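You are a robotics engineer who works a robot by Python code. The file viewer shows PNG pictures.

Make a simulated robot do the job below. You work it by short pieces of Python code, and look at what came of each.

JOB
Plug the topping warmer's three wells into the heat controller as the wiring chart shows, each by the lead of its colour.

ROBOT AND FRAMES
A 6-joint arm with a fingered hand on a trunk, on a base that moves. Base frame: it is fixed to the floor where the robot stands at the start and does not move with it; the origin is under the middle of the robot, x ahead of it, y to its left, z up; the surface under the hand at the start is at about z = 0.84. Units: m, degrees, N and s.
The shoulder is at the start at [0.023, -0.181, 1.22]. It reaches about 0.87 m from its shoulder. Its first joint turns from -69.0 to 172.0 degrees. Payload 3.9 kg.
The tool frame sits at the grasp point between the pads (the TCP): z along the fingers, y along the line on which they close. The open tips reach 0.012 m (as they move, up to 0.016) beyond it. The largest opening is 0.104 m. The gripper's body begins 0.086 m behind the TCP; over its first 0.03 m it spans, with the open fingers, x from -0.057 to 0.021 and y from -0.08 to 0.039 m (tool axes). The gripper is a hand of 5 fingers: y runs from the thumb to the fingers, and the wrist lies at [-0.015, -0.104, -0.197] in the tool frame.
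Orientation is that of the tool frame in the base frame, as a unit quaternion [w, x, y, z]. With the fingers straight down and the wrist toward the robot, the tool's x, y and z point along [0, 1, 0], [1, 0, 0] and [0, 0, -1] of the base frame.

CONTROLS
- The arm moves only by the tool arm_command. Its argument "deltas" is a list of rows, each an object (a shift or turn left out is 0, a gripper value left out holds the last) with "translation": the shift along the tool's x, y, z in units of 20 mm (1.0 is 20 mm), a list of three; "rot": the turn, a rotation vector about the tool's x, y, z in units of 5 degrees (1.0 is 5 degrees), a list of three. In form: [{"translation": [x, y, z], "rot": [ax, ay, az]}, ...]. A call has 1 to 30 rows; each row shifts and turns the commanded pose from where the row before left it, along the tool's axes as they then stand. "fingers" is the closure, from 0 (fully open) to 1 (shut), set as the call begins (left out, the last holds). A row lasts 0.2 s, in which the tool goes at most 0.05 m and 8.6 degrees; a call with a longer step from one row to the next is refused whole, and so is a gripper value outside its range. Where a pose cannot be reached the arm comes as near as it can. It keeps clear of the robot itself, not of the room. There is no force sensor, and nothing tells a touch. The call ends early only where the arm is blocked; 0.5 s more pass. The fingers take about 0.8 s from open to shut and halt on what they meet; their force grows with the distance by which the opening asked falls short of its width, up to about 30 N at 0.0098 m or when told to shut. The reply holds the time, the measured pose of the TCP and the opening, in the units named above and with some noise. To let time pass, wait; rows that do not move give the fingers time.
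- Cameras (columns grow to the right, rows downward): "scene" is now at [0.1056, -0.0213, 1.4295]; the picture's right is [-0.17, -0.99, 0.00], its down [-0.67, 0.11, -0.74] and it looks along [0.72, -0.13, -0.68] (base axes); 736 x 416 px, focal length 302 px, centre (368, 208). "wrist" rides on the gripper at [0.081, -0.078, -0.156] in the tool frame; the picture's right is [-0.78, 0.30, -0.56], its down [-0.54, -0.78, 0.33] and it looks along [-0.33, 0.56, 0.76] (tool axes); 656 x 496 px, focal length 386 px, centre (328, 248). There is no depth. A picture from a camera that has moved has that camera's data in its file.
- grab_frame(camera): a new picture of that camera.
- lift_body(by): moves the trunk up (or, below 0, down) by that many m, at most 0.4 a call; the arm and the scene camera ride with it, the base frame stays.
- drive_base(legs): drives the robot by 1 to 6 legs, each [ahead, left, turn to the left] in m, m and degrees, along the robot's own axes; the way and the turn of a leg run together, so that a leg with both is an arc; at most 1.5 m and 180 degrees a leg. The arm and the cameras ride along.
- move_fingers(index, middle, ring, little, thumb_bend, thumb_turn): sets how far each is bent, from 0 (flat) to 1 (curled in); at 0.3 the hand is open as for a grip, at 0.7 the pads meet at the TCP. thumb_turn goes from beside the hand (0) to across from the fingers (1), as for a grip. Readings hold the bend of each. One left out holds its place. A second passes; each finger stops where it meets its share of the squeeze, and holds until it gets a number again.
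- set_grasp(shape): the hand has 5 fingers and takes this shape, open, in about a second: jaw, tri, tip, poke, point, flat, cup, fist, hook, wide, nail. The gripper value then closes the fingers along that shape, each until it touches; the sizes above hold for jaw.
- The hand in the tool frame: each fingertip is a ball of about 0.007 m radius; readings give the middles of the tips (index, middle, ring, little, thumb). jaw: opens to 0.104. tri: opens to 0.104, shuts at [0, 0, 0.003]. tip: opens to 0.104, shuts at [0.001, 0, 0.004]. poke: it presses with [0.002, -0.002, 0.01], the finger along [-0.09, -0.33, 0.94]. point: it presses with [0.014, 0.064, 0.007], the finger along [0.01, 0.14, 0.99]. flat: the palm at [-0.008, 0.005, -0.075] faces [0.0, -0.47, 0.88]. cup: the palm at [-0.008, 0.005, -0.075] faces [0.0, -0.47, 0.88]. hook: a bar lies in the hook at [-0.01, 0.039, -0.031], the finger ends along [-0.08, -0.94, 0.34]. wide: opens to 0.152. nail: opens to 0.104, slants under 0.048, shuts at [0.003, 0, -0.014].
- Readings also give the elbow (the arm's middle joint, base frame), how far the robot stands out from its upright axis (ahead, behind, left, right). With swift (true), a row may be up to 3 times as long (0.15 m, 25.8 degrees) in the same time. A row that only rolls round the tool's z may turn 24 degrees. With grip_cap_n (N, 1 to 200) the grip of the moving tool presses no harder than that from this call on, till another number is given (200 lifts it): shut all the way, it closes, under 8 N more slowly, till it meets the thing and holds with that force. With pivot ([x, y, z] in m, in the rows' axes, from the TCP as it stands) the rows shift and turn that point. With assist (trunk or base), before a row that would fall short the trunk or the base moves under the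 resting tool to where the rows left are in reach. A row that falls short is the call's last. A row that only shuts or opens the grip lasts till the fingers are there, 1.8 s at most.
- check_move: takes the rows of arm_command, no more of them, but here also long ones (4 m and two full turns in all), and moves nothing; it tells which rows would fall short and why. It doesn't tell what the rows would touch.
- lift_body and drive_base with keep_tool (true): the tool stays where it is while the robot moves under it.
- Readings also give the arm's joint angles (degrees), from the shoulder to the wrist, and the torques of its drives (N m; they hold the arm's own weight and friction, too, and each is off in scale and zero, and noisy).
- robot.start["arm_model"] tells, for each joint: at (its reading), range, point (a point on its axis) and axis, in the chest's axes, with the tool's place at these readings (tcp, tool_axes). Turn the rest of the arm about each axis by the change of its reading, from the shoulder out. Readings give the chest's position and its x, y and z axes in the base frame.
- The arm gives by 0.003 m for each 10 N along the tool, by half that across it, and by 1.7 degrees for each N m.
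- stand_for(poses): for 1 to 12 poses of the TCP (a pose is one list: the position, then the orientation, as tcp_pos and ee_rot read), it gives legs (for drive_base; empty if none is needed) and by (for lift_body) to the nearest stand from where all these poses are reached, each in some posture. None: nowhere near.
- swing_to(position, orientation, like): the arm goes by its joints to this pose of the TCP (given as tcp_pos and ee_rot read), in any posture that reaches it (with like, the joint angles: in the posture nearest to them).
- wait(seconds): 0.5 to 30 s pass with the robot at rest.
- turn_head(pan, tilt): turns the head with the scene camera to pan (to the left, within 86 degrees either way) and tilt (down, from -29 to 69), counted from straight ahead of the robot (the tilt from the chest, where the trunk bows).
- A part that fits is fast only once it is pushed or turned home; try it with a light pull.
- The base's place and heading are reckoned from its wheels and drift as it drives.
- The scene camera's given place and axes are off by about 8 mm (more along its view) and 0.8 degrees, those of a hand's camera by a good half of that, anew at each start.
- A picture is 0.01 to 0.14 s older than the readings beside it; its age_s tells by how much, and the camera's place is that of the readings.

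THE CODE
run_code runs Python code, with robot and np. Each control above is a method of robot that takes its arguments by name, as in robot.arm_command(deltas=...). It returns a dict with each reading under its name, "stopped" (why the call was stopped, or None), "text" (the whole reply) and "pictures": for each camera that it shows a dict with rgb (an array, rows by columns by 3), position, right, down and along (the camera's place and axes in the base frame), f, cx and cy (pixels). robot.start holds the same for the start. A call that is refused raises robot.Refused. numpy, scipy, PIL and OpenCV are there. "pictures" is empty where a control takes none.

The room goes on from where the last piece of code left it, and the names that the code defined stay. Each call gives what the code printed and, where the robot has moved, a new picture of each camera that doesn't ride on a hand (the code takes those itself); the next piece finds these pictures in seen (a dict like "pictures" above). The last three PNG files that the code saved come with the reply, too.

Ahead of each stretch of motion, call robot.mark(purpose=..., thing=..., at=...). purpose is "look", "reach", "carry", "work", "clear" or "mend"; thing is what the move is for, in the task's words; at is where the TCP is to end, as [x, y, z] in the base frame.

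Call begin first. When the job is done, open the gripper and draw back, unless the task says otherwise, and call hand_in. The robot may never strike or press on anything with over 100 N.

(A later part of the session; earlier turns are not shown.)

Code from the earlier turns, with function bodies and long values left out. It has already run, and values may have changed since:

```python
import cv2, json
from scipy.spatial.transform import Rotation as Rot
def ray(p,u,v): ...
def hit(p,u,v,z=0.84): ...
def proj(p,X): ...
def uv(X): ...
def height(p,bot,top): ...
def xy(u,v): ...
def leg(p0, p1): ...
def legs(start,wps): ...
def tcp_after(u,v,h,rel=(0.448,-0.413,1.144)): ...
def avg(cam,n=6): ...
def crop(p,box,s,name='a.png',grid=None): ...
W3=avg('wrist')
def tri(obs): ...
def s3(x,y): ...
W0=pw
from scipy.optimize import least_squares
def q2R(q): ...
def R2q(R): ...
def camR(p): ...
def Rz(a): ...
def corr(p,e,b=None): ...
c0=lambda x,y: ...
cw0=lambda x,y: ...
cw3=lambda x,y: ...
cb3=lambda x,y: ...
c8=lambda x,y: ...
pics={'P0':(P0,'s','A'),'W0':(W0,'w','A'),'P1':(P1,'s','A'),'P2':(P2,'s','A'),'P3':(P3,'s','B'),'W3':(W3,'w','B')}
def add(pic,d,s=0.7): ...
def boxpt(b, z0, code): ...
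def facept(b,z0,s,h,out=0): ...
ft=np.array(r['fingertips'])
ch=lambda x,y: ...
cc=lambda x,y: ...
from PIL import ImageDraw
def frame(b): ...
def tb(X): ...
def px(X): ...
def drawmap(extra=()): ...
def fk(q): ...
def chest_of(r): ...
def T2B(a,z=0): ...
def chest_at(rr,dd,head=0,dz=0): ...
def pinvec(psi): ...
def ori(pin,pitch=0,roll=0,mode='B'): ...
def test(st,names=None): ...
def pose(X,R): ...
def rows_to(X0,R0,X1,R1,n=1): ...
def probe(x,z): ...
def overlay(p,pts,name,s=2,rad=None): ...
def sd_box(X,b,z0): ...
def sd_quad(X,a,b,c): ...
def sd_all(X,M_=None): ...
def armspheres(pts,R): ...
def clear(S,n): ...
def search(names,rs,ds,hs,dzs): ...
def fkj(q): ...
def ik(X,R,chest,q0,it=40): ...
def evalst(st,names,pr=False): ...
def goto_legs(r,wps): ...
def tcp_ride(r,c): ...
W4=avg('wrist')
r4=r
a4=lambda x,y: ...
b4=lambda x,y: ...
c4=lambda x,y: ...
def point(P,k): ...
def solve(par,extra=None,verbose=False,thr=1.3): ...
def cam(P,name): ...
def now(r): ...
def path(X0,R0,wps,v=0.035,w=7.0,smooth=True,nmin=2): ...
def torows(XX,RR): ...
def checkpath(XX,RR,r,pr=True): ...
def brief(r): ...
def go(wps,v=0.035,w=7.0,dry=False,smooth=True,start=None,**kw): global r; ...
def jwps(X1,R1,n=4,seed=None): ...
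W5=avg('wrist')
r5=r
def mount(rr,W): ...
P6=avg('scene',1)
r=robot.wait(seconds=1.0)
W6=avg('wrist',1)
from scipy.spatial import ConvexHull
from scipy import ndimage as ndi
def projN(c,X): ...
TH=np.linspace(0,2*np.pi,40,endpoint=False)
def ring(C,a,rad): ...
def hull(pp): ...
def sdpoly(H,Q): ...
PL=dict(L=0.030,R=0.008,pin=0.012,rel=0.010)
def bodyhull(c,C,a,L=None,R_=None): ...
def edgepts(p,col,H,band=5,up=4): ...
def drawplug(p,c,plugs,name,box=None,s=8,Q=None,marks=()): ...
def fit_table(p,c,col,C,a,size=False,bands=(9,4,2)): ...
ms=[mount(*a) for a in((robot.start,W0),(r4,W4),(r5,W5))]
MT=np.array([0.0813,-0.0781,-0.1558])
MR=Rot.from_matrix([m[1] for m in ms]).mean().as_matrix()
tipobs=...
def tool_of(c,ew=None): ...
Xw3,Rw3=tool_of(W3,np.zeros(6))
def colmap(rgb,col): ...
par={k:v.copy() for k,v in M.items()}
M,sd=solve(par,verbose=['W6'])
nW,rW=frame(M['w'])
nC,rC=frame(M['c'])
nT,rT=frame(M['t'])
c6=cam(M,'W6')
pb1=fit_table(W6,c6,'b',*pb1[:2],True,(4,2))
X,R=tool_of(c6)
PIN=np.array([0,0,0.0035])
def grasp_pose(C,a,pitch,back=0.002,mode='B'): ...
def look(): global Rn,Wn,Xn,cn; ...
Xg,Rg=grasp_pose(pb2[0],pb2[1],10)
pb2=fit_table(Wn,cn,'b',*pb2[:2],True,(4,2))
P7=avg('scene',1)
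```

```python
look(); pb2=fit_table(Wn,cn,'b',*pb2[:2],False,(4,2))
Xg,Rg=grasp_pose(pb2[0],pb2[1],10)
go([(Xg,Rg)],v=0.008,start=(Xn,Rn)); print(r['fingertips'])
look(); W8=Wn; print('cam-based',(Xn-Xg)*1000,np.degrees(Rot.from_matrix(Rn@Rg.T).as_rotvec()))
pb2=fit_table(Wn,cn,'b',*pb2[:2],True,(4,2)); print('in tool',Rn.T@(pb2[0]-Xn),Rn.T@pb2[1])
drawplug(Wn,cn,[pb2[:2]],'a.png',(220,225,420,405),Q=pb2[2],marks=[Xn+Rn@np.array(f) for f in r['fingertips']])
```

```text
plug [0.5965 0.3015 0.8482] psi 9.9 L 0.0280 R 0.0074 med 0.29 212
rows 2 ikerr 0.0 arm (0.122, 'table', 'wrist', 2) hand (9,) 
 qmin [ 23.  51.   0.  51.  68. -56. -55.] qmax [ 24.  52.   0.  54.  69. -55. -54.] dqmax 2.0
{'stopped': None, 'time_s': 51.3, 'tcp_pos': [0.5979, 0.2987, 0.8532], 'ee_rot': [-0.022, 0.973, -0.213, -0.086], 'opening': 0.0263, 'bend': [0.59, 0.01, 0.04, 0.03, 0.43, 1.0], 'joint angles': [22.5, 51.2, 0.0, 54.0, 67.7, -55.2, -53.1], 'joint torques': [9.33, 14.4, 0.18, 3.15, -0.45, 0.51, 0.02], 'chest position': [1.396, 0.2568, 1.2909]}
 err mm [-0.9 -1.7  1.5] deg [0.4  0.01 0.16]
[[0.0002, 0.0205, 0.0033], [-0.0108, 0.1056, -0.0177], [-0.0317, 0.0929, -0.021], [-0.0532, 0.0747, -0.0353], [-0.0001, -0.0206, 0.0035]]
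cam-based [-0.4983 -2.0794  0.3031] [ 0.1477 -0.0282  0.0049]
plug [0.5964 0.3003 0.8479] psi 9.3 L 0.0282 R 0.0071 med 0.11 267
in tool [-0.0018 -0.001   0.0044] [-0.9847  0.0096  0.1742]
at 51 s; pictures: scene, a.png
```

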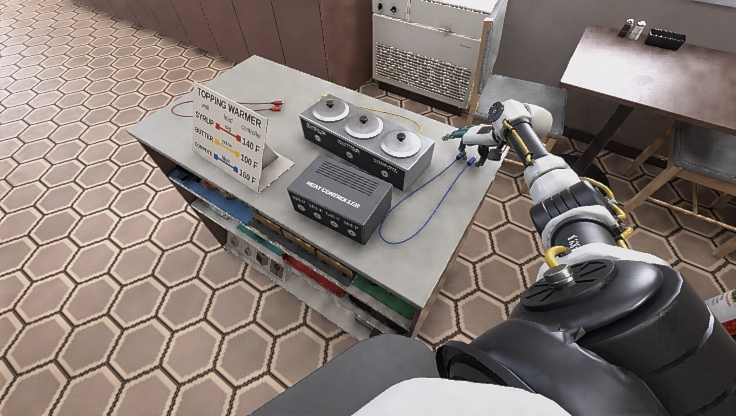

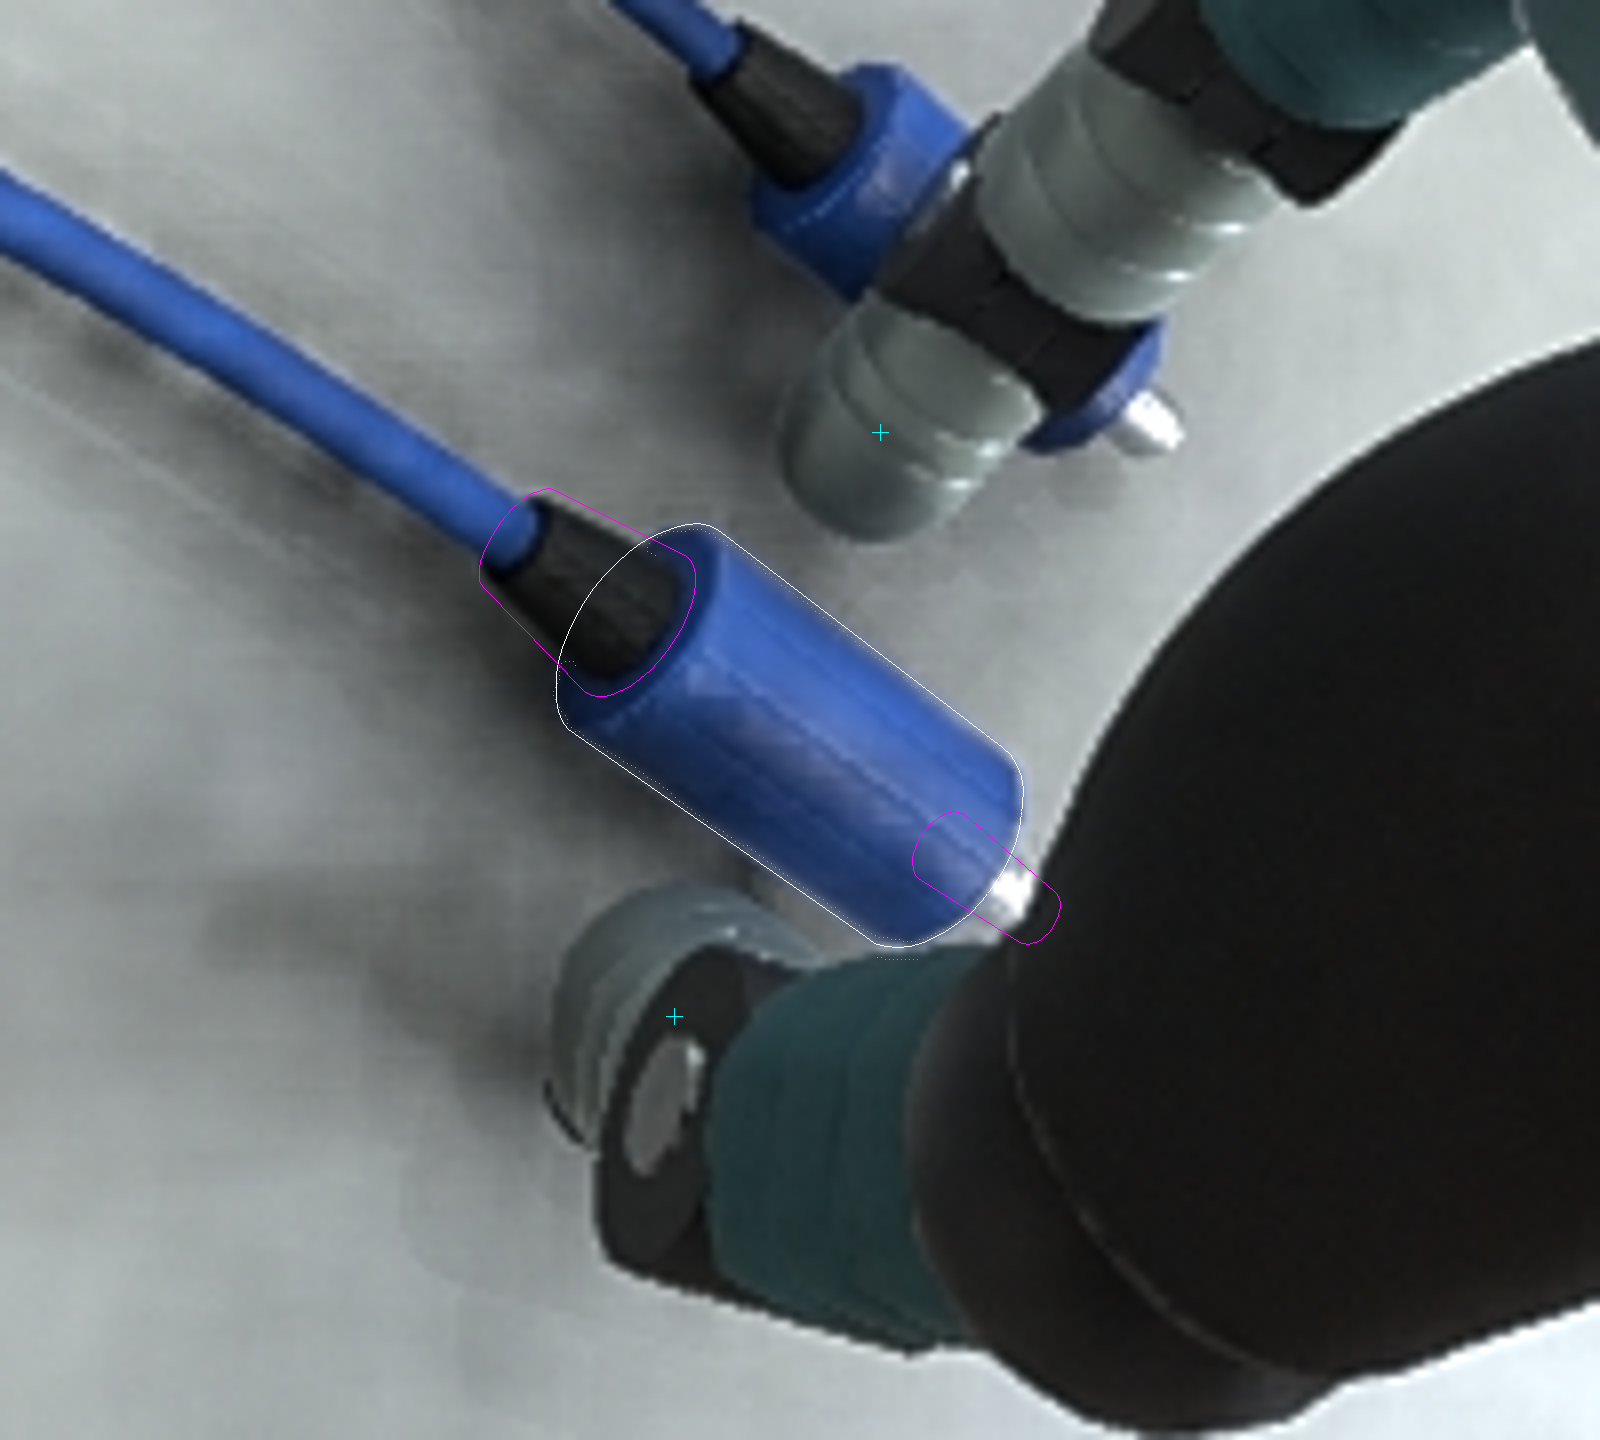

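```python
r=robot.move_fingers(index=0.72,thumb_bend=0.72); brief(r); print(r['fingertips'])
look(); W9=Wn
drawplug(Wn,cn,[pb2[:2]],'a.png',(220,225,420,405),marks=[Xn+Rn@np.array(f) for f in r['fingertips']])
```

```text
{'stopped': None, 'time_s': 52.8, 'tcp_pos': [0.5979, 0.2986, 0.8547], 'ee_rot': [-0.018, 0.973, -0.214, -0.088], 'opening': 0.01, 'bend': [0.65, 0.0, 0.01, 0.0, 0.38, 1.0], 'joint angles': [22.4, 51.3, 0.0, 54.2, 68.0, -55.0, -53.1], 'joint torques': [6.76, 13.33, 0.2, 2.84, -0.23, -0.09, 0.07], 'chest position': [1.3961, 0.2567, 1.2909]}
[[0.0083, 0.0119, 0.0051], [-0.0112, 0.1067, -0.0192], [-0.0327, 0.0962, -0.0235], [-0.053, 0.0758, -0.0367], [-0.0044, -0.0088, 0.0014]]
at 53 s; pictures: scene, a.png
```

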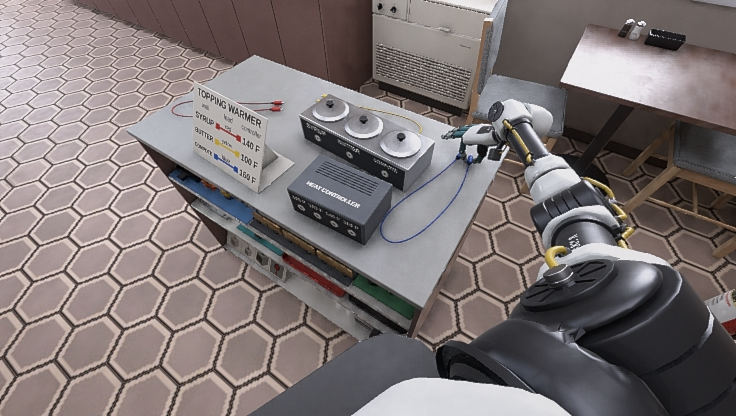

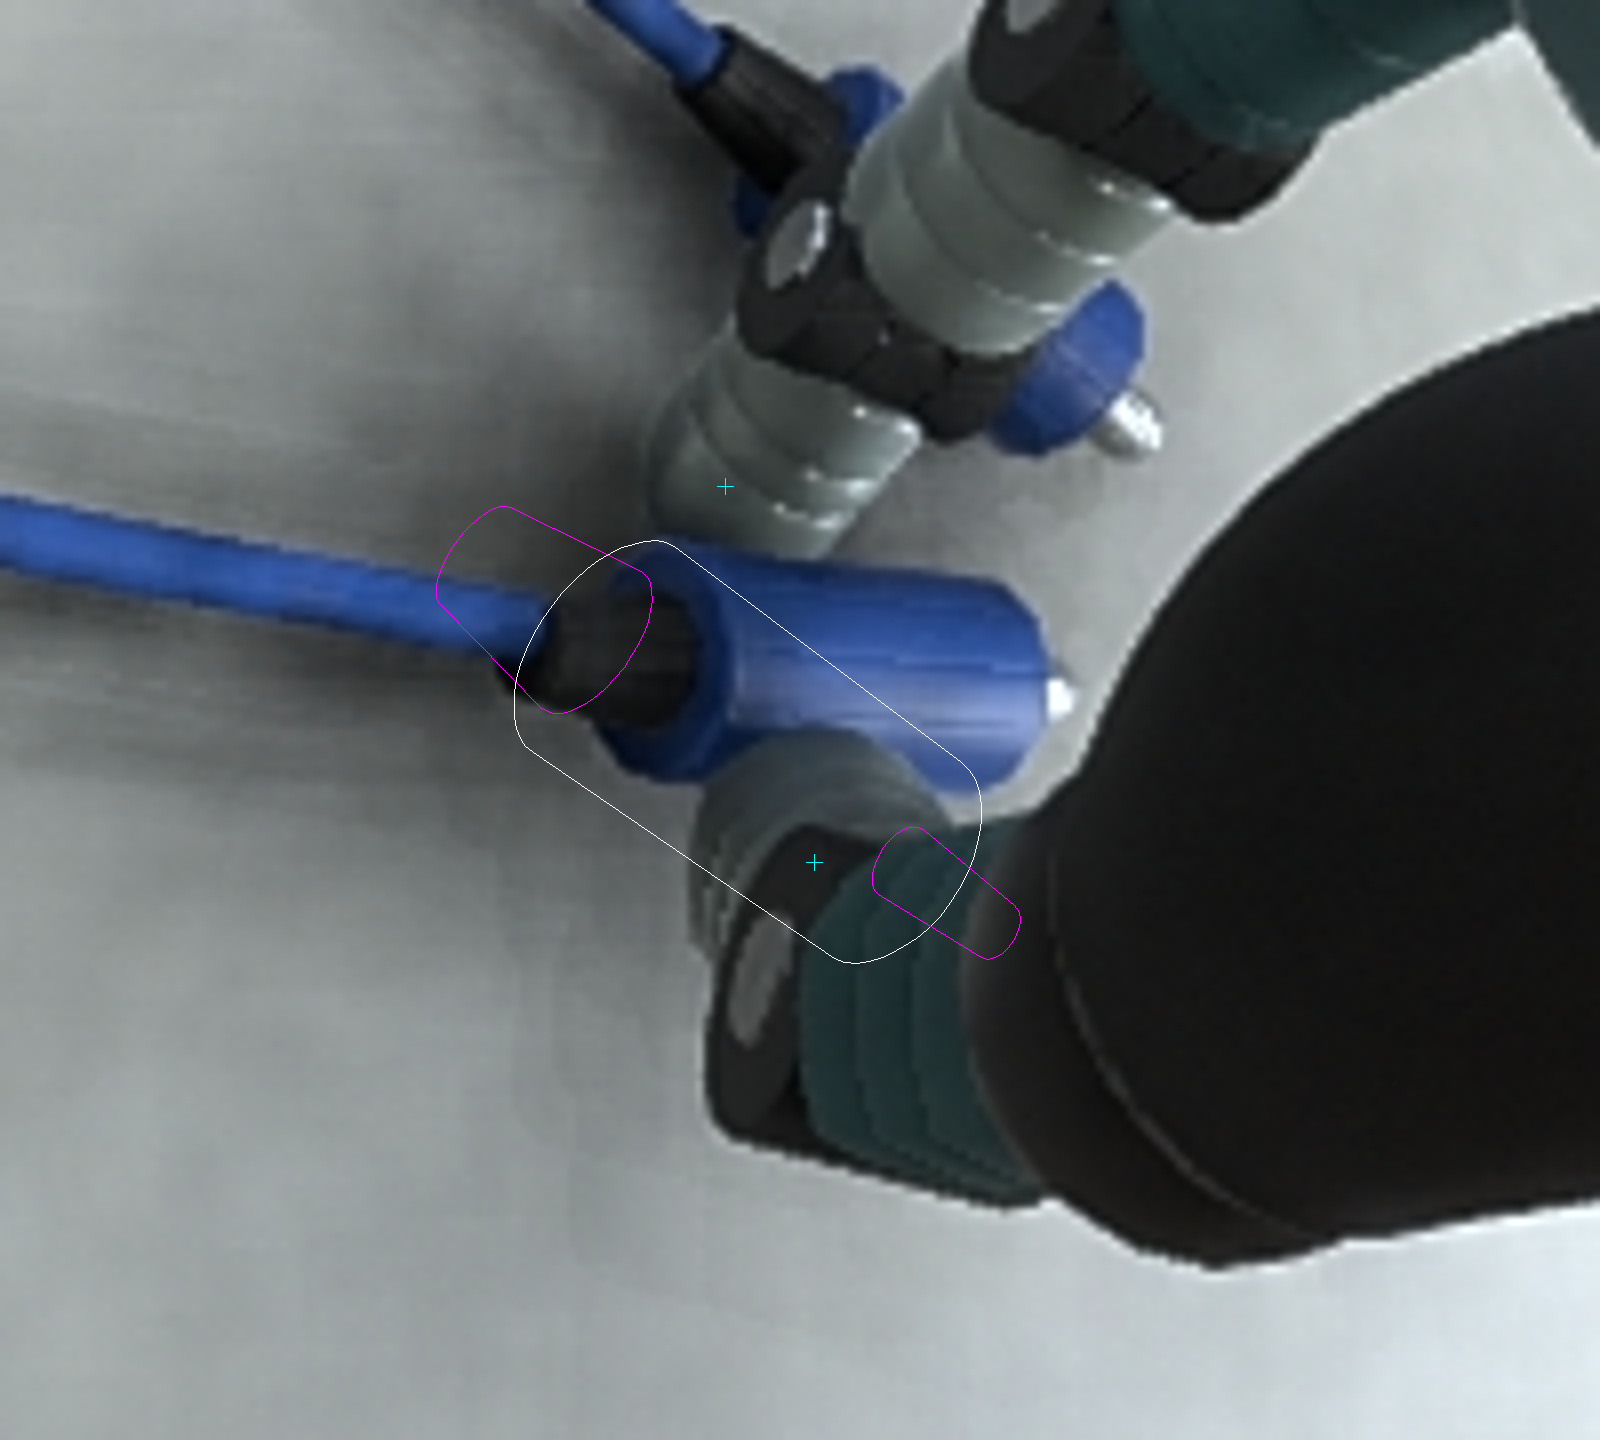

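```python
robot.mark(purpose="mend", thing="blue lead's plug, twisted in the pinch", at=list(map(float,Xg+np.array([0,0,0.025]))))
r=robot.move_fingers(index=0.58,thumb_bend=0.58); print(r['bend'],r['fingertips'])
look(); go([(Xn+np.array([0,0,0.027]),Rn)],v=0.012,start=(Xn,Rn))
r=robot.move_fingers(middle=0.58); r=robot.wait(seconds=1.0); print(r['bend'],r['fingertips'])
look()
drawplug(Wn,cn,[pb2[:2]],'a.png',(200,225,400,405),marks=[Xn+Rn@np.array(f) for f in r['fingertips']])
```

```text
[0.54, 0.0, 0.01, 0.0, 0.4, 1.0] [[0.0107, 0.0247, 0.0067], [-0.0112, 0.1067, -0.0192], [-0.0327, 0.0962, -0.0235], [-0.053, 0.0758, -0.0367], [-0.0016, -0.025, 0.0029]]
rows 3 ikerr 0.0 arm (0.125, 'table', 'wrist', 0) hand (9,) 
 qmin [ 22.  51.   0.  50.  68. -57. -56.] qmax [ 25.  53.   0.  57.  69. -55. -51.] dqmax 2.0
{'stopped': None, 'time_s': 55.3, 'tcp_pos': [0.5968, 0.2985, 0.8813], 'ee_rot': [-0.019, 0.973, -0.214, -0.086], 'opening': 0.0286, 'bend': [0.6, 0.0, 0.01, 0.0, 0.39, 1.0], 'joint angles': [20.0, 54.3, 0.0, 59.8, 68.8, -56.7, -48.4], 'joint torques': [8.81, 15.79, 0.1, 3.03, -0.4, 0.73, 0.01], 'chest position': [1.3957, 0.2569, 1.2908]}
 err mm [ 1.   1.6 -0.6] deg [ 0.46 -0.17  0.02]
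[0.6, 0.57, 0.01, 0.0, 0.52, 1.0] [[0.0111, 0.0161, 0.0057], [-0.0117, 0.0236, 0.0042], [-0.0327, 0.0962, -0.0235], [-0.053, 0.0758, -0.0367], [-0.0016, -0.025, 0.0029]]
at 58 s; pictures: scene, a.png
```

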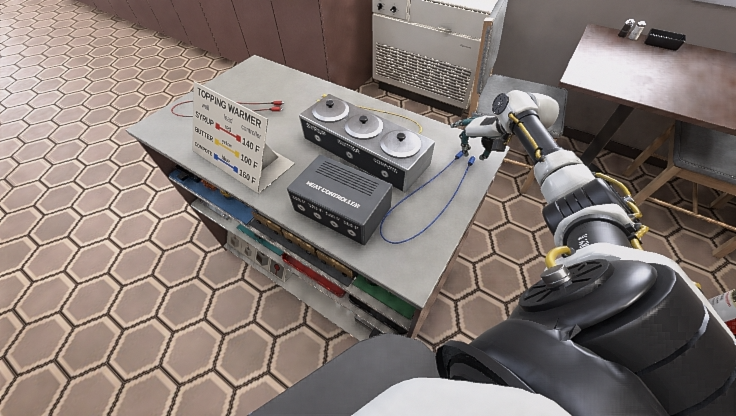

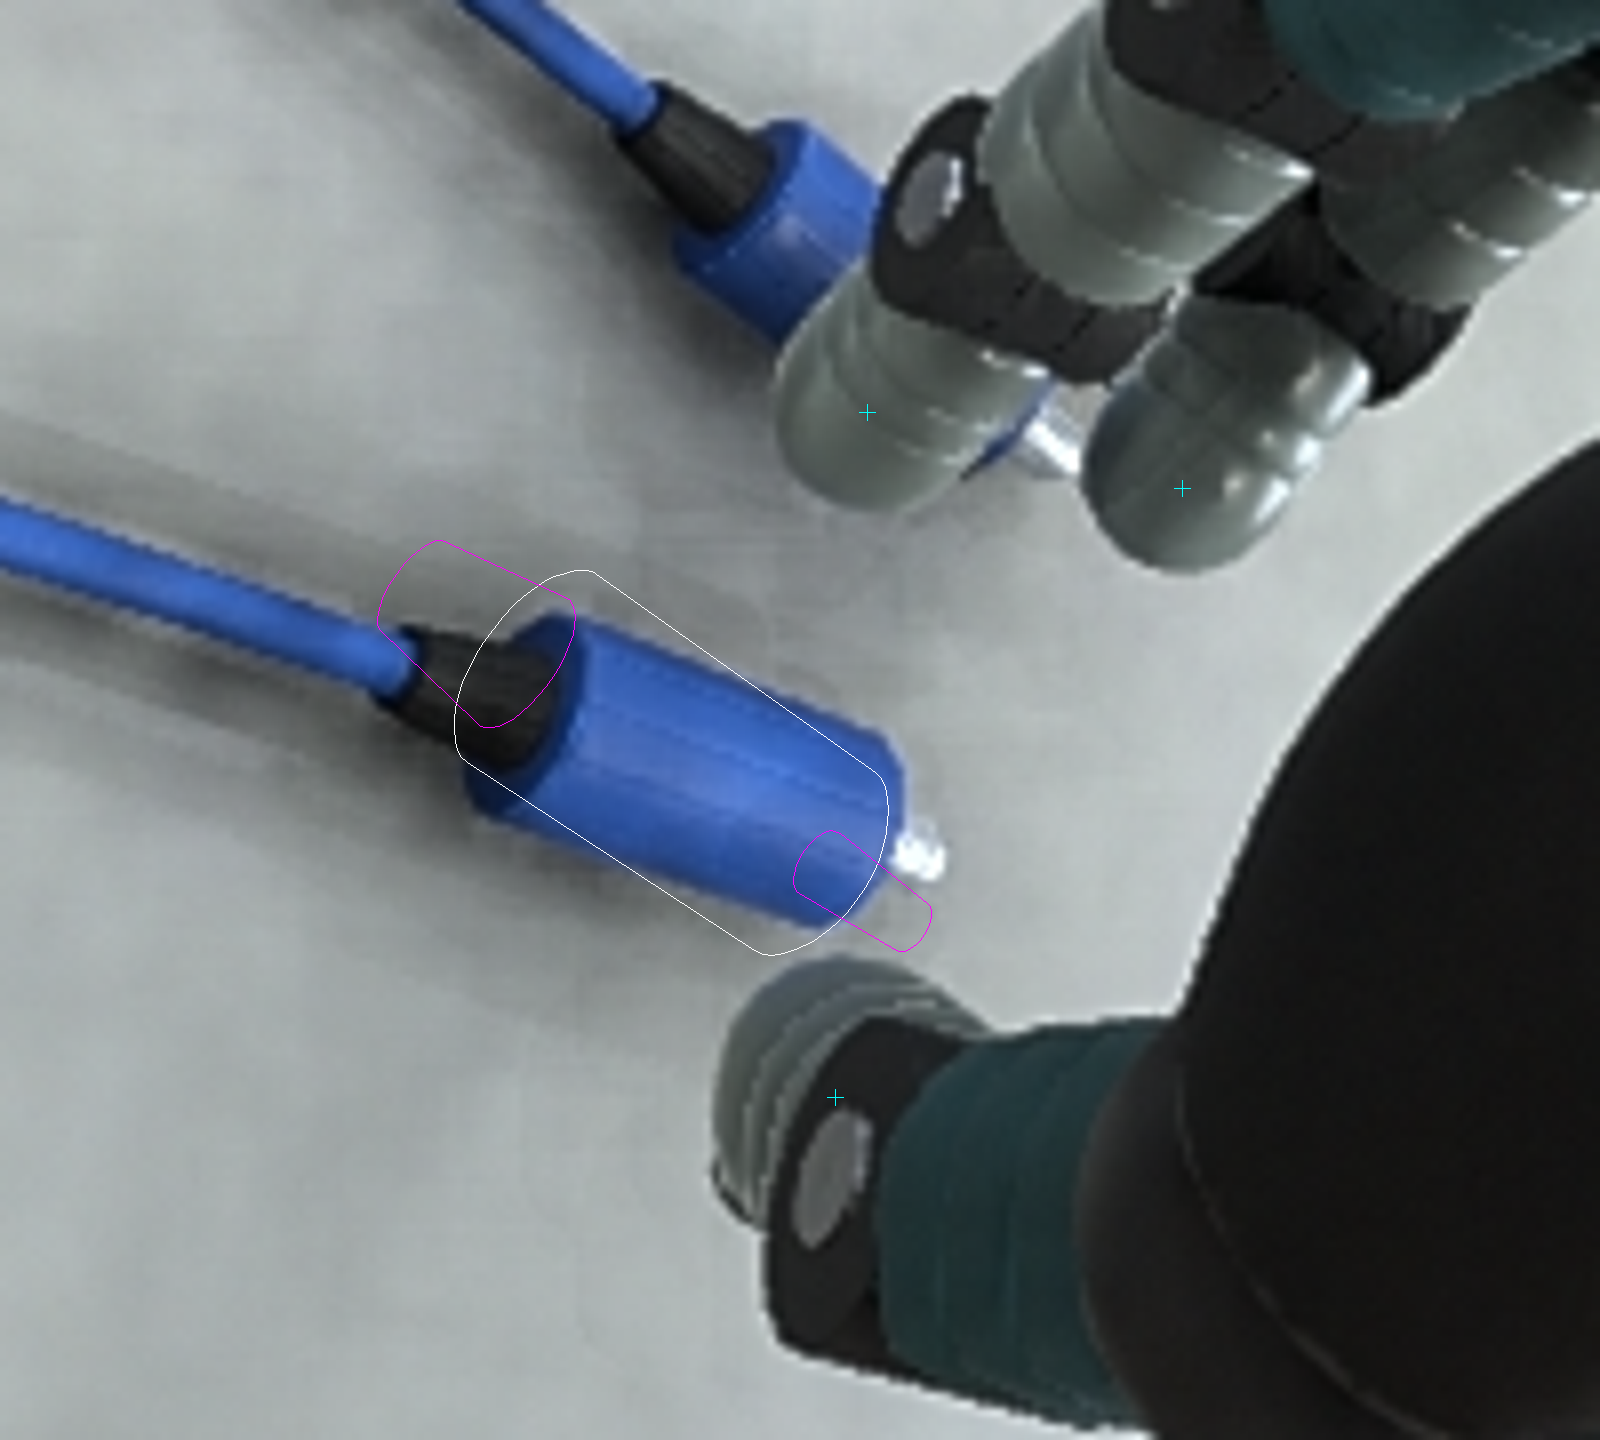

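```python
pb2=fit_table(Wn,cn,'b',pb2[0],pinvec(-4),False,(9,4,2))
Xg,Rg=grasp_pose(pb2[0],pb2[1],5,back=0.005)
robot.mark(purpose="mend", thing="blue lead's plug, three-finger grip", at=list(map(float,Xg)))
r=robot.set_grasp(shape='tri'); print(r['bend'],r['fingertips'])
look(); go([(Xg+np.array([0,0,0.022]),Rg)],v=0.005,w=3,start=(Xn,Rn),fingers=0.76); print(r['fingertips'])
look(); pb2=fit_table(Wn,cn,'b',*pb2[:2],False,(4,2)); print('in tool',Rn.T@(pb2[0]-Xn),Rn.T@pb2[1])
drawplug(Wn,cn,[pb2[:2]],'a.png',(200,225,400,405),marks=[Xn+Rn@np.array(f) for f in r['fingertips']])
```

```text
plug [0.5954 0.3008 0.8482] psi -4.2 L 0.0280 R 0.0074 med 0.36 250
[0.32, 0.3, 0.93, 0.92, 0.3, 0.97] [[0.009, 0.0558, 0.0038], [-0.0084, 0.0597, 0.0037], [-0.025, -0.007, -0.0514], [-0.0368, -0.0087, -0.0547], [-0.0004, -0.0587, 0.0018]]
rows 7 ikerr 12.4 arm (0.145, 'table', 'wrist', 7) hand (9,) 
 qmin [ 21.  49.   0.  19.  65. -72. -85.] qmax [ 52.  54.   0.  58.  72. -57. -50.] dqmax 14.0
{'stopped': None, 'time_s': 60.8, 'tcp_pos': [0.5981, 0.3, 0.8748], 'ee_rot': [-0.006, 0.994, -0.099, -0.046], 'opening': 0.0234, 'bend': [0.6, 0.61, 0.95, 0.96, 0.61, 1.0], 'joint angles': [49.8, 49.2, 0.0, 22.3, 65.6, -70.7, -83.3], 'joint torques': [11.46, 11.52, 0.23, 3.87, -0.05, 0.21, 0.06], 'chest position': [1.3953, 0.2567, 1.2908]}
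 err mm [-2.5  0.2  1.1] deg [ 0.22  0.28 -0.54]
[[0.0075, 0.0188, 0.0038], [-0.0098, 0.0199, 0.0038], [-0.025, -0.0059, -0.0553], [-0.0362, -0.008, -0.0625], [-0.0003, -0.0199, 0.0026]]
plug [0.5955 0.3009 0.8482] psi -2.8 L 0.0280 R 0.0074 med 0.29 217
in tool [-0.003   0.0002  0.0266] [-0.9959 -0.0134  0.0892]
at 61 s; pictures: scene, a.png
```

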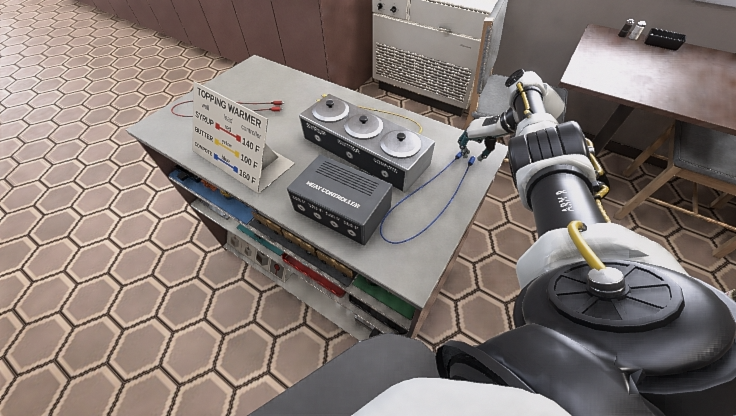

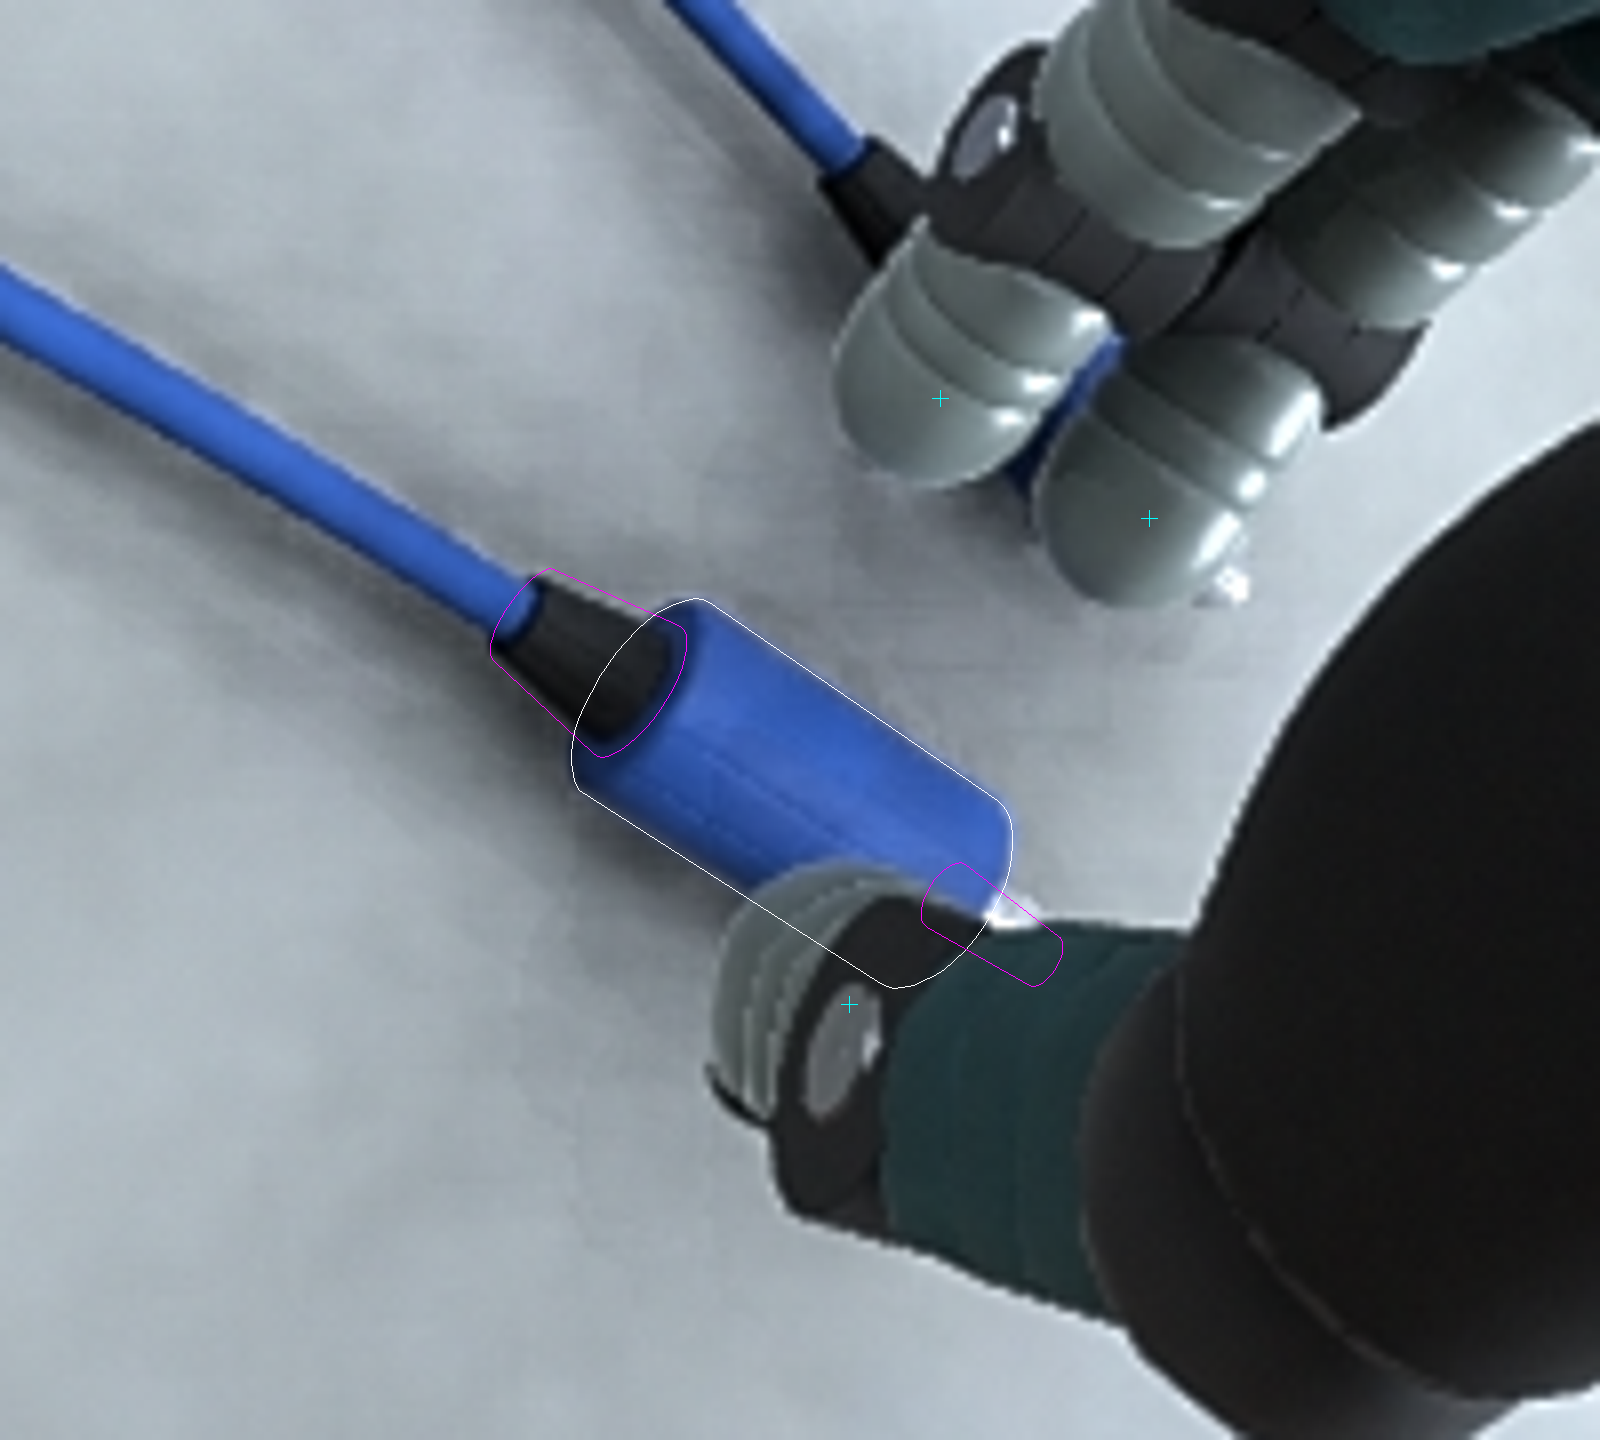

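```python
Xg,Rg=grasp_pose(pb2[0],pinvec(0),6,back=0.0036)
ok=go([(Xg,Rg)],v=0.006,start=(Xn,Rn))
if ok:
    look(); pb2=fit_table(Wn,cn,'b',*pb2[:2],False,(4,2)); print('in tool',Rn.T@(pb2[0]-Xn),Rn.T@pb2[1],r['fingertips'])
    drawplug(Wn,cn,[pb2[:2]],'a.png',(220,225,420,405),marks=[Xn+Rn@np.array(f) for f in r['fingertips']])
```

```text
rows 6 ikerr 8.5 arm (0.123, 'table', 'wrist', 6) hand (9,) 
 qmin [ 54.  47.   0.  12.  63. -70. -88.] qmax [ 56.  48.   0.  13.  64. -65. -88.] dqmax 1.0
{'stopped': None, 'time_s': 61.3, 'tcp_pos': [0.598, 0.3001, 0.875], 'ee_rot': [-0.006, 0.994, -0.099, -0.046], 'opening': 0.0234, 'bend': [0.6, 0.61, 0.95, 0.96, 0.61, 1.0], 'joint angles': [49.8, 49.2, 0.0, 22.3, 65.5, -70.6, -83.3], 'joint torques': [11.07, 11.44, 0.2, 4.01, -0.04, 0.19, 0.04], 'chest position': [1.3954, 0.2566, 1.2909]}
 err mm [-1.4  0.3 23.3] deg [ 0.   -0.7   3.62]
plug [0.5957 0.301  0.8482] psi -2.8 L 0.0280 R 0.0074 med 0.22 204
in tool [-0.0027 -0.      0.0268] [-0.9959 -0.0125  0.0894] [[0.0075, 0.0188, 0.0038], [-0.0098, 0.0199, 0.0038], [-0.025, -0.0059, -0.0553], [-0.0362, -0.008, -0.0625], [-0.0003, -0.0199, 0.0026]]
at 61 s; pictures: scene, a.png
```

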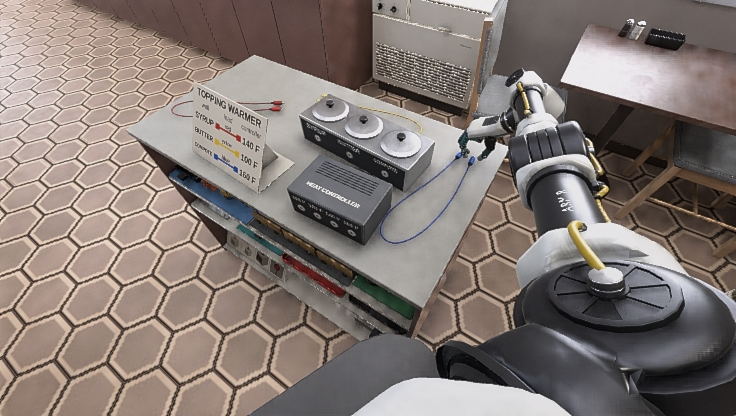

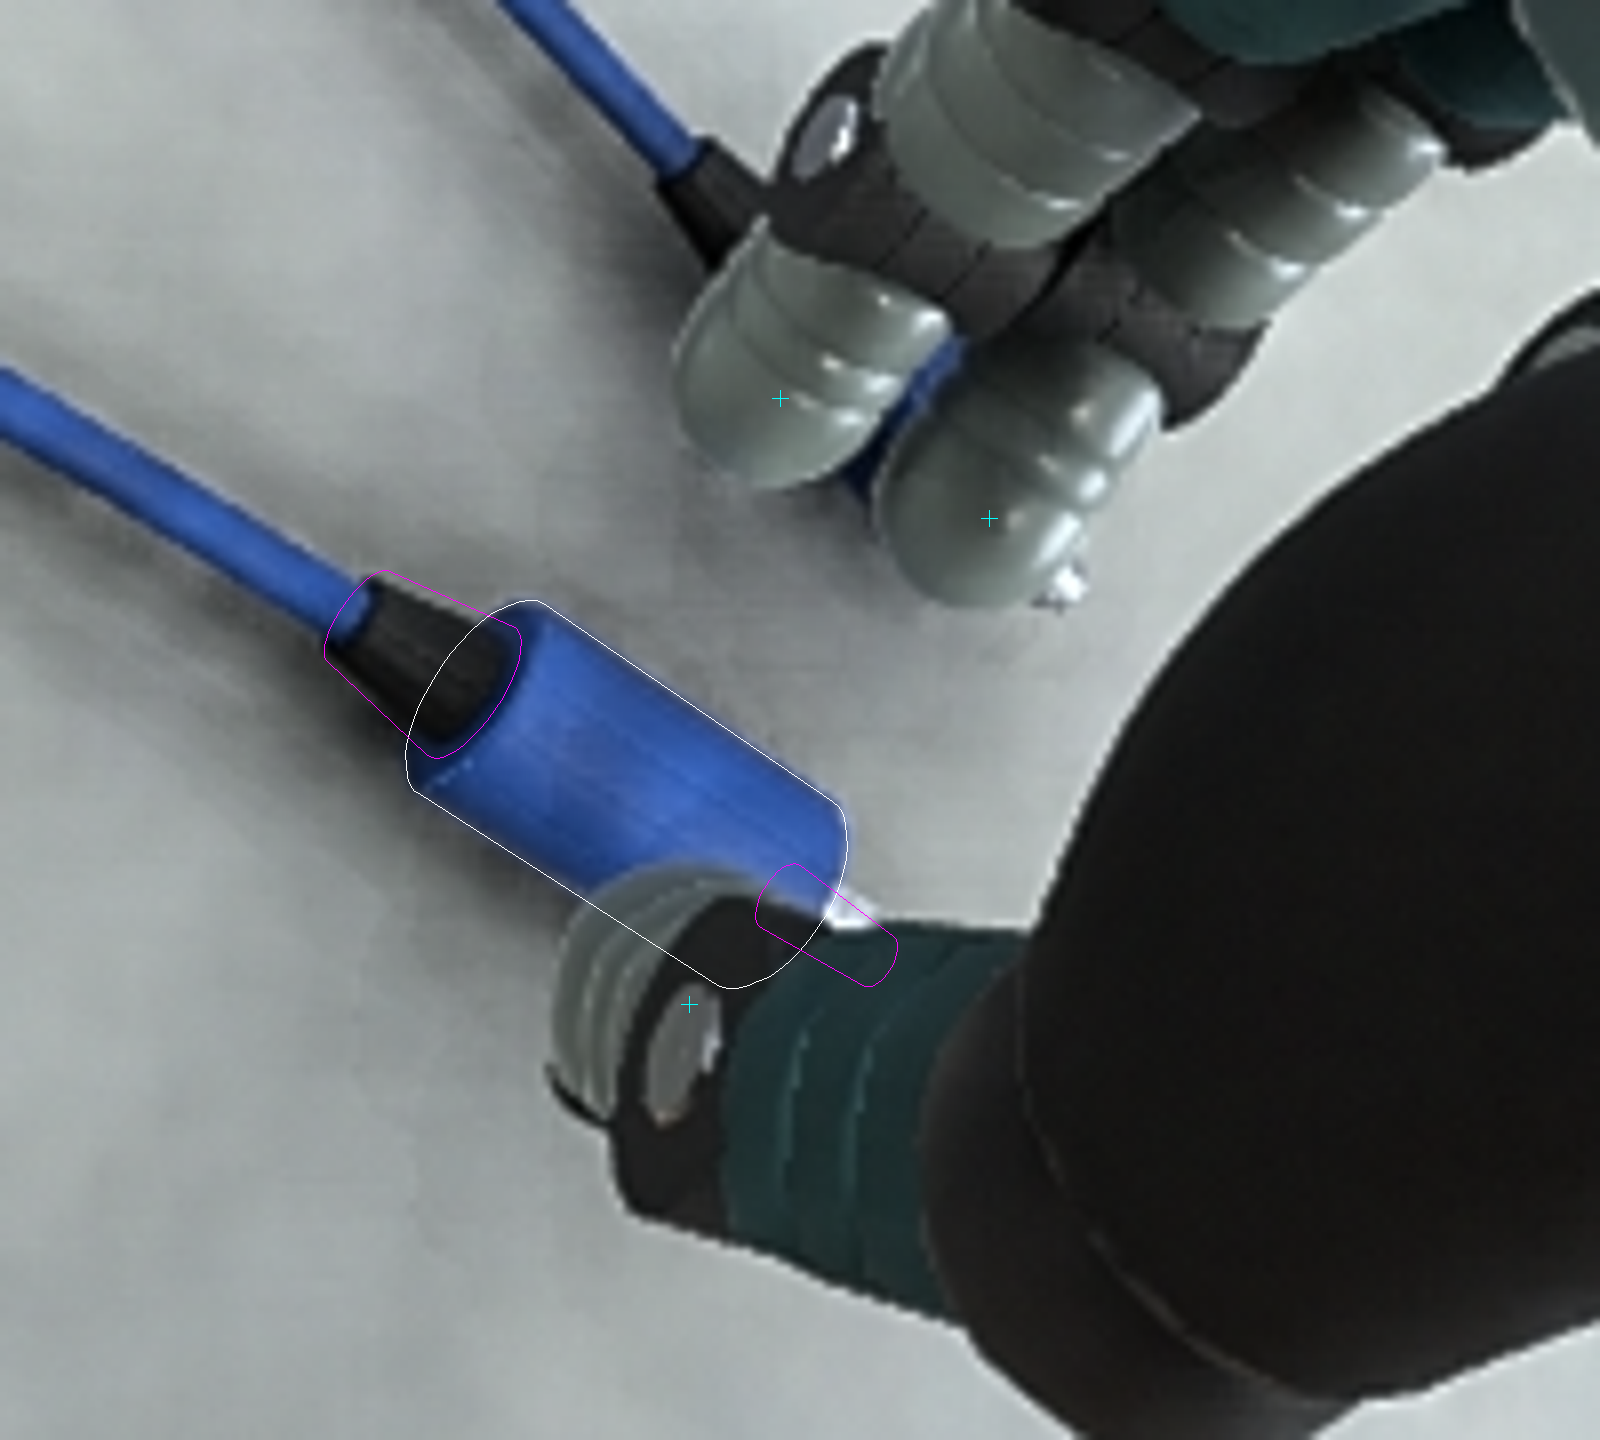

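```python
print(r['text'])
XX,RR=path(Xn,Rn,[(Xg,Rg)],0.006,7); print(robot.check_move(deltas=torows(XX,RR))['text'])
```

```text
time_s: 61.3
tcp_pos: [0.598, 0.3001, 0.875]
ee_rot: [-0.006, 0.994, -0.099, -0.046]
opening: 0.0234
shape: tri
bend: [0.6, 0.61, 0.95, 0.96, 0.61, 1.0]
fingertips: [[0.0075, 0.0188, 0.0038], [-0.0098, 0.0199, 0.0038], [-0.025, -0.0059, -0.0553], [-0.0362, -0.008, -0.0625], [-0.0003, -0.0199, 0.0026]]
joint angles: [49.8, 49.2, 0.0, 22.3, 65.5, -70.6, -83.3]
joint torques: [11.07, 11.44, 0.2, 4.01, -0.04, 0.19, 0.04]
elbow: [0.9235, 0.3625, 1.1737]
out of reach, approached as far as the arm can: row 1 (row 1: the arm is stretched; short by 0.003 m and 0.0 degrees)
joints allow a turn about the tool's z of: [0.0, 0.0]
trunk travel left (down, up): [-0.394, 0.063]
robot x, y, heading: [1.3814, 0.2369, -130.0]
stands out: [0.511, 0.322, 0.287, 0.743]
chest position: [1.3954, 0.2566, 1.2909]
chest axes: [[-0.6422, -0.7664, -0.0127], [0.7664, -0.6423, 0.0045], [-0.0116, -0.0069, 0.9999]]
head pan, tilt: [-32.0, 51.9]
every row is in reach
fingertips at the last pose, as now bent (base frame): [[0.602, 0.279, 0.848], [0.585, 0.283, 0.85], [0.583, 0.311, 0.91], [0.574, 0.315, 0.918], [0.604, 0.319, 0.85]]
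at 61 s; pictures: scene
```

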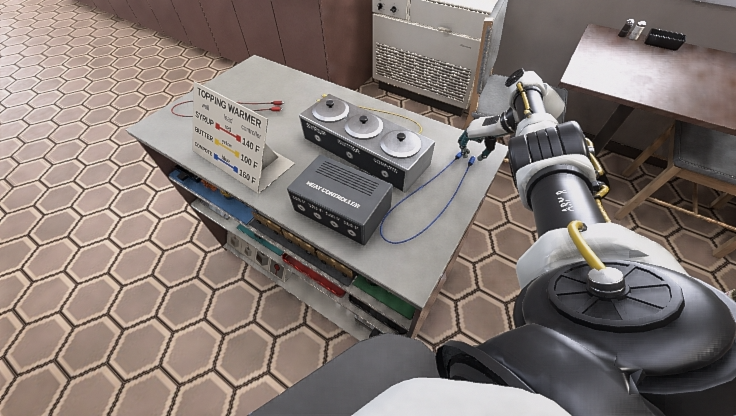

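```python
def brief(r):
    print({k:r.get(k) for k in('stopped','time_s','tcp_pos','ee_rot','opening','bend','joint angles','joint torques','chest position')})
    known=set(robot.start.keys()); ex=[l for l in r['text'].split('\n') if l.split(':')[0] not in known]
    if ex: print('!!',ex)
cp,cR=chest_of(r)
for dz in(-0.03,-0.045,-0.06):
    print(dz)
    for k,(X,R) in {'b2':(Xg,Rg),'b1':grasp_pose(pb1[0],pb1[1],5),'comp':(point(M,'ws2')+nW*.03,ori(-nW,5,28)),'c160':(point(M,'cs3')+nC*.04,ori(-nC,5,28))}.items():
        q,e,pts=ik(X,R,(cp+np.array([0,0,dz]),cR),[10,40,0,70,40,-55,-40]); print(' ',k,round(e,1),q.round(),clear(*armspheres(pts,R)),pts[3][2].round(3))
r=robot.lift_body(by=-0.045,keep_tool=True); brief(r)
look(); pb2=fit_table(Wn,cn,'b',*pb2[:2],False,(4,2)); print('in tool',Rn.T@(pb2[0]-Xn),Rn.T@pb2[1])
```

```text
-0.03
  b2 0.0 [ 38.  51.   0.  38.  71. -68. -72.] (0.123, 'table', 'wrist') 1.114
  b1 0.1 [ 46.  46.   0.  31.  61. -63. -64.] (0.123, 'warmer', 'wrist') 1.121
  comp 0.0 [ -3.  39.   0. 104.  52. -33. -19.] (0.046, 'warmer', 'wrist') 1.001
  c160 0.0 [-21.   8.   0. 133.  29. -48. -26.] (0.077, 'ctrl', 'wrist') 0.946
-0.045
  b2 0.0 [ 35.  53.   0.  43.  72. -69. -68.] (0.123, 'table', 'wrist') 1.098
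  b1 0.0 [ 42.  48.   0.  38.  62. -65. -59.] (0.123, 'warmer', 'wrist') 1.099
  comp 0.0 [ -3.  40.   0. 106.  51. -34. -16.] (0.046, 'warmer', 'wrist') 0.992
  c160 0.1 [-20.   9.   0. 135.  28. -51. -24.] (0.077, 'ctrl', 'wrist') 0.93
-0.06
  b2 0.0 [ 33.  54.   0.  47.  73. -70. -65.] (0.123, 'table', 'wrist') 1.085
  b1 0.0 [ 40.  49.   0.  43.  62. -67. -56.] (0.123, 'warmer', 'wrist') 1.083
  comp 0.0 [ -3.  42.   0. 108.  50. -35. -13.] (0.046, 'warmer', 'wrist') 0.983
  c160 0.0 [-20.   9.   0. 137.  27. -53. -22.] (0.077, 'ctrl', 'wrist') 0.915
{'stopped': None, 'time_s': 63.0, 'tcp_pos': [0.6001, 0.2992, 0.876], 'ee_rot': [-0.006, 0.994, -0.1, -0.046], 'opening': 0.0234, 'bend': [0.6, 0.61, 0.95, 0.96, 0.61, 1.0], 'joint angles': [33.8, 55.8, 0.0, 48.9, 75.3, -73.5, -66.5], 'joint torques': [10.0, 14.4, 0.29, 3.34, -0.24, 0.49, 0.01], 'chest position': [1.3917, 0.2535, 1.2465]}
plug [0.5949 0.3007 0.8482] psi -3.1 L 0.0280 R 0.0074 med 0.28 198
in tool [-0.0031  0.0004  0.0284] [-0.9957 -0.006   0.0925]
at 63 s; pictures: scene
```

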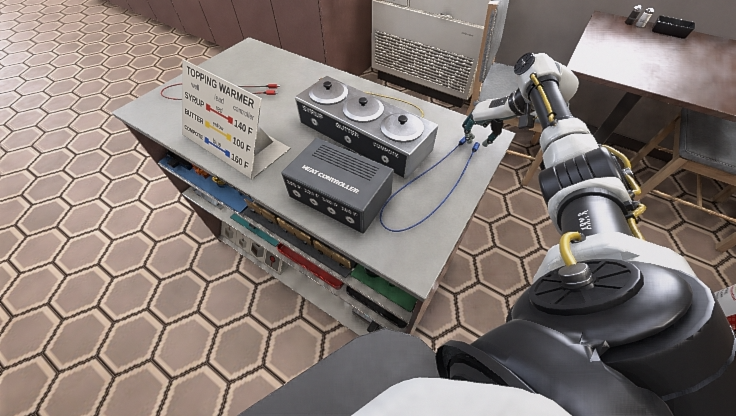

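```python
Xg,Rg=grasp_pose(pb2[0],pinvec(-3),5,back=0.0036)
robot.mark(purpose="reach", thing="blue lead's plug", at=list(map(float,Xg)))
ok=go([(Xg,Rg)],v=0.008,start=(Xn,Rn))
if ok:
    look(); pb2=fit_table(Wn,cn,'b',*pb2[:2],False,(4,2)); print('in tool',Rn.T@(pb2[0]-Xn),Rn.T@pb2[1],r['fingertips'])
    drawplug(Wn,cn,[pb2[:2]],'a.png',(220,225,420,405),marks=[Xn+Rn@np.array(f) for f in r['fingertips']])
```

```text
rows 6 ikerr 0.1 arm (0.123, 'table', 'wrist', 6) hand (9,) 
 qmin [ 36.  52.   0.  36.  71. -74. -74.] qmax [ 41.  55.   0.  46.  74. -73. -68.] dqmax 2.0
{'stopped': None, 'time_s': 64.6, 'tcp_pos': [0.5976, 0.298, 0.8546], 'ee_rot': [-0.001, 0.994, -0.104, -0.046], 'opening': 0.0236, 'bend': [0.6, 0.61, 0.95, 0.96, 0.61, 1.0], 'joint angles': [38.3, 53.2, 0.0, 41.3, 73.0, -72.6, -71.6], 'joint torques': [8.4, 12.09, 0.15, 2.52, -0.33, 0.24, -0.03], 'chest position': [1.393, 0.2528, 1.2447]}
!! ["joints allow a turn about the tool's z of: [160.0, 0.0]"]
 err mm [-1.1 -1.9  2.9] deg [-0.37  0.34  0.08]
plug [0.5947 0.3002 0.8482] psi -2.2 L 0.0280 R 0.0074 med 0.4 306
in tool [-0.0031 -0.002   0.0053] [-0.9959 -0.0156  0.0893] [[0.0075, 0.0188, 0.0038], [-0.0096, 0.0193, 0.0027], [-0.025, -0.0059, -0.0553], [-0.0362, -0.008, -0.0625], [-0.0003, -0.0199, 0.0026]]
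at 65 s; pictures: scene, a.png
```

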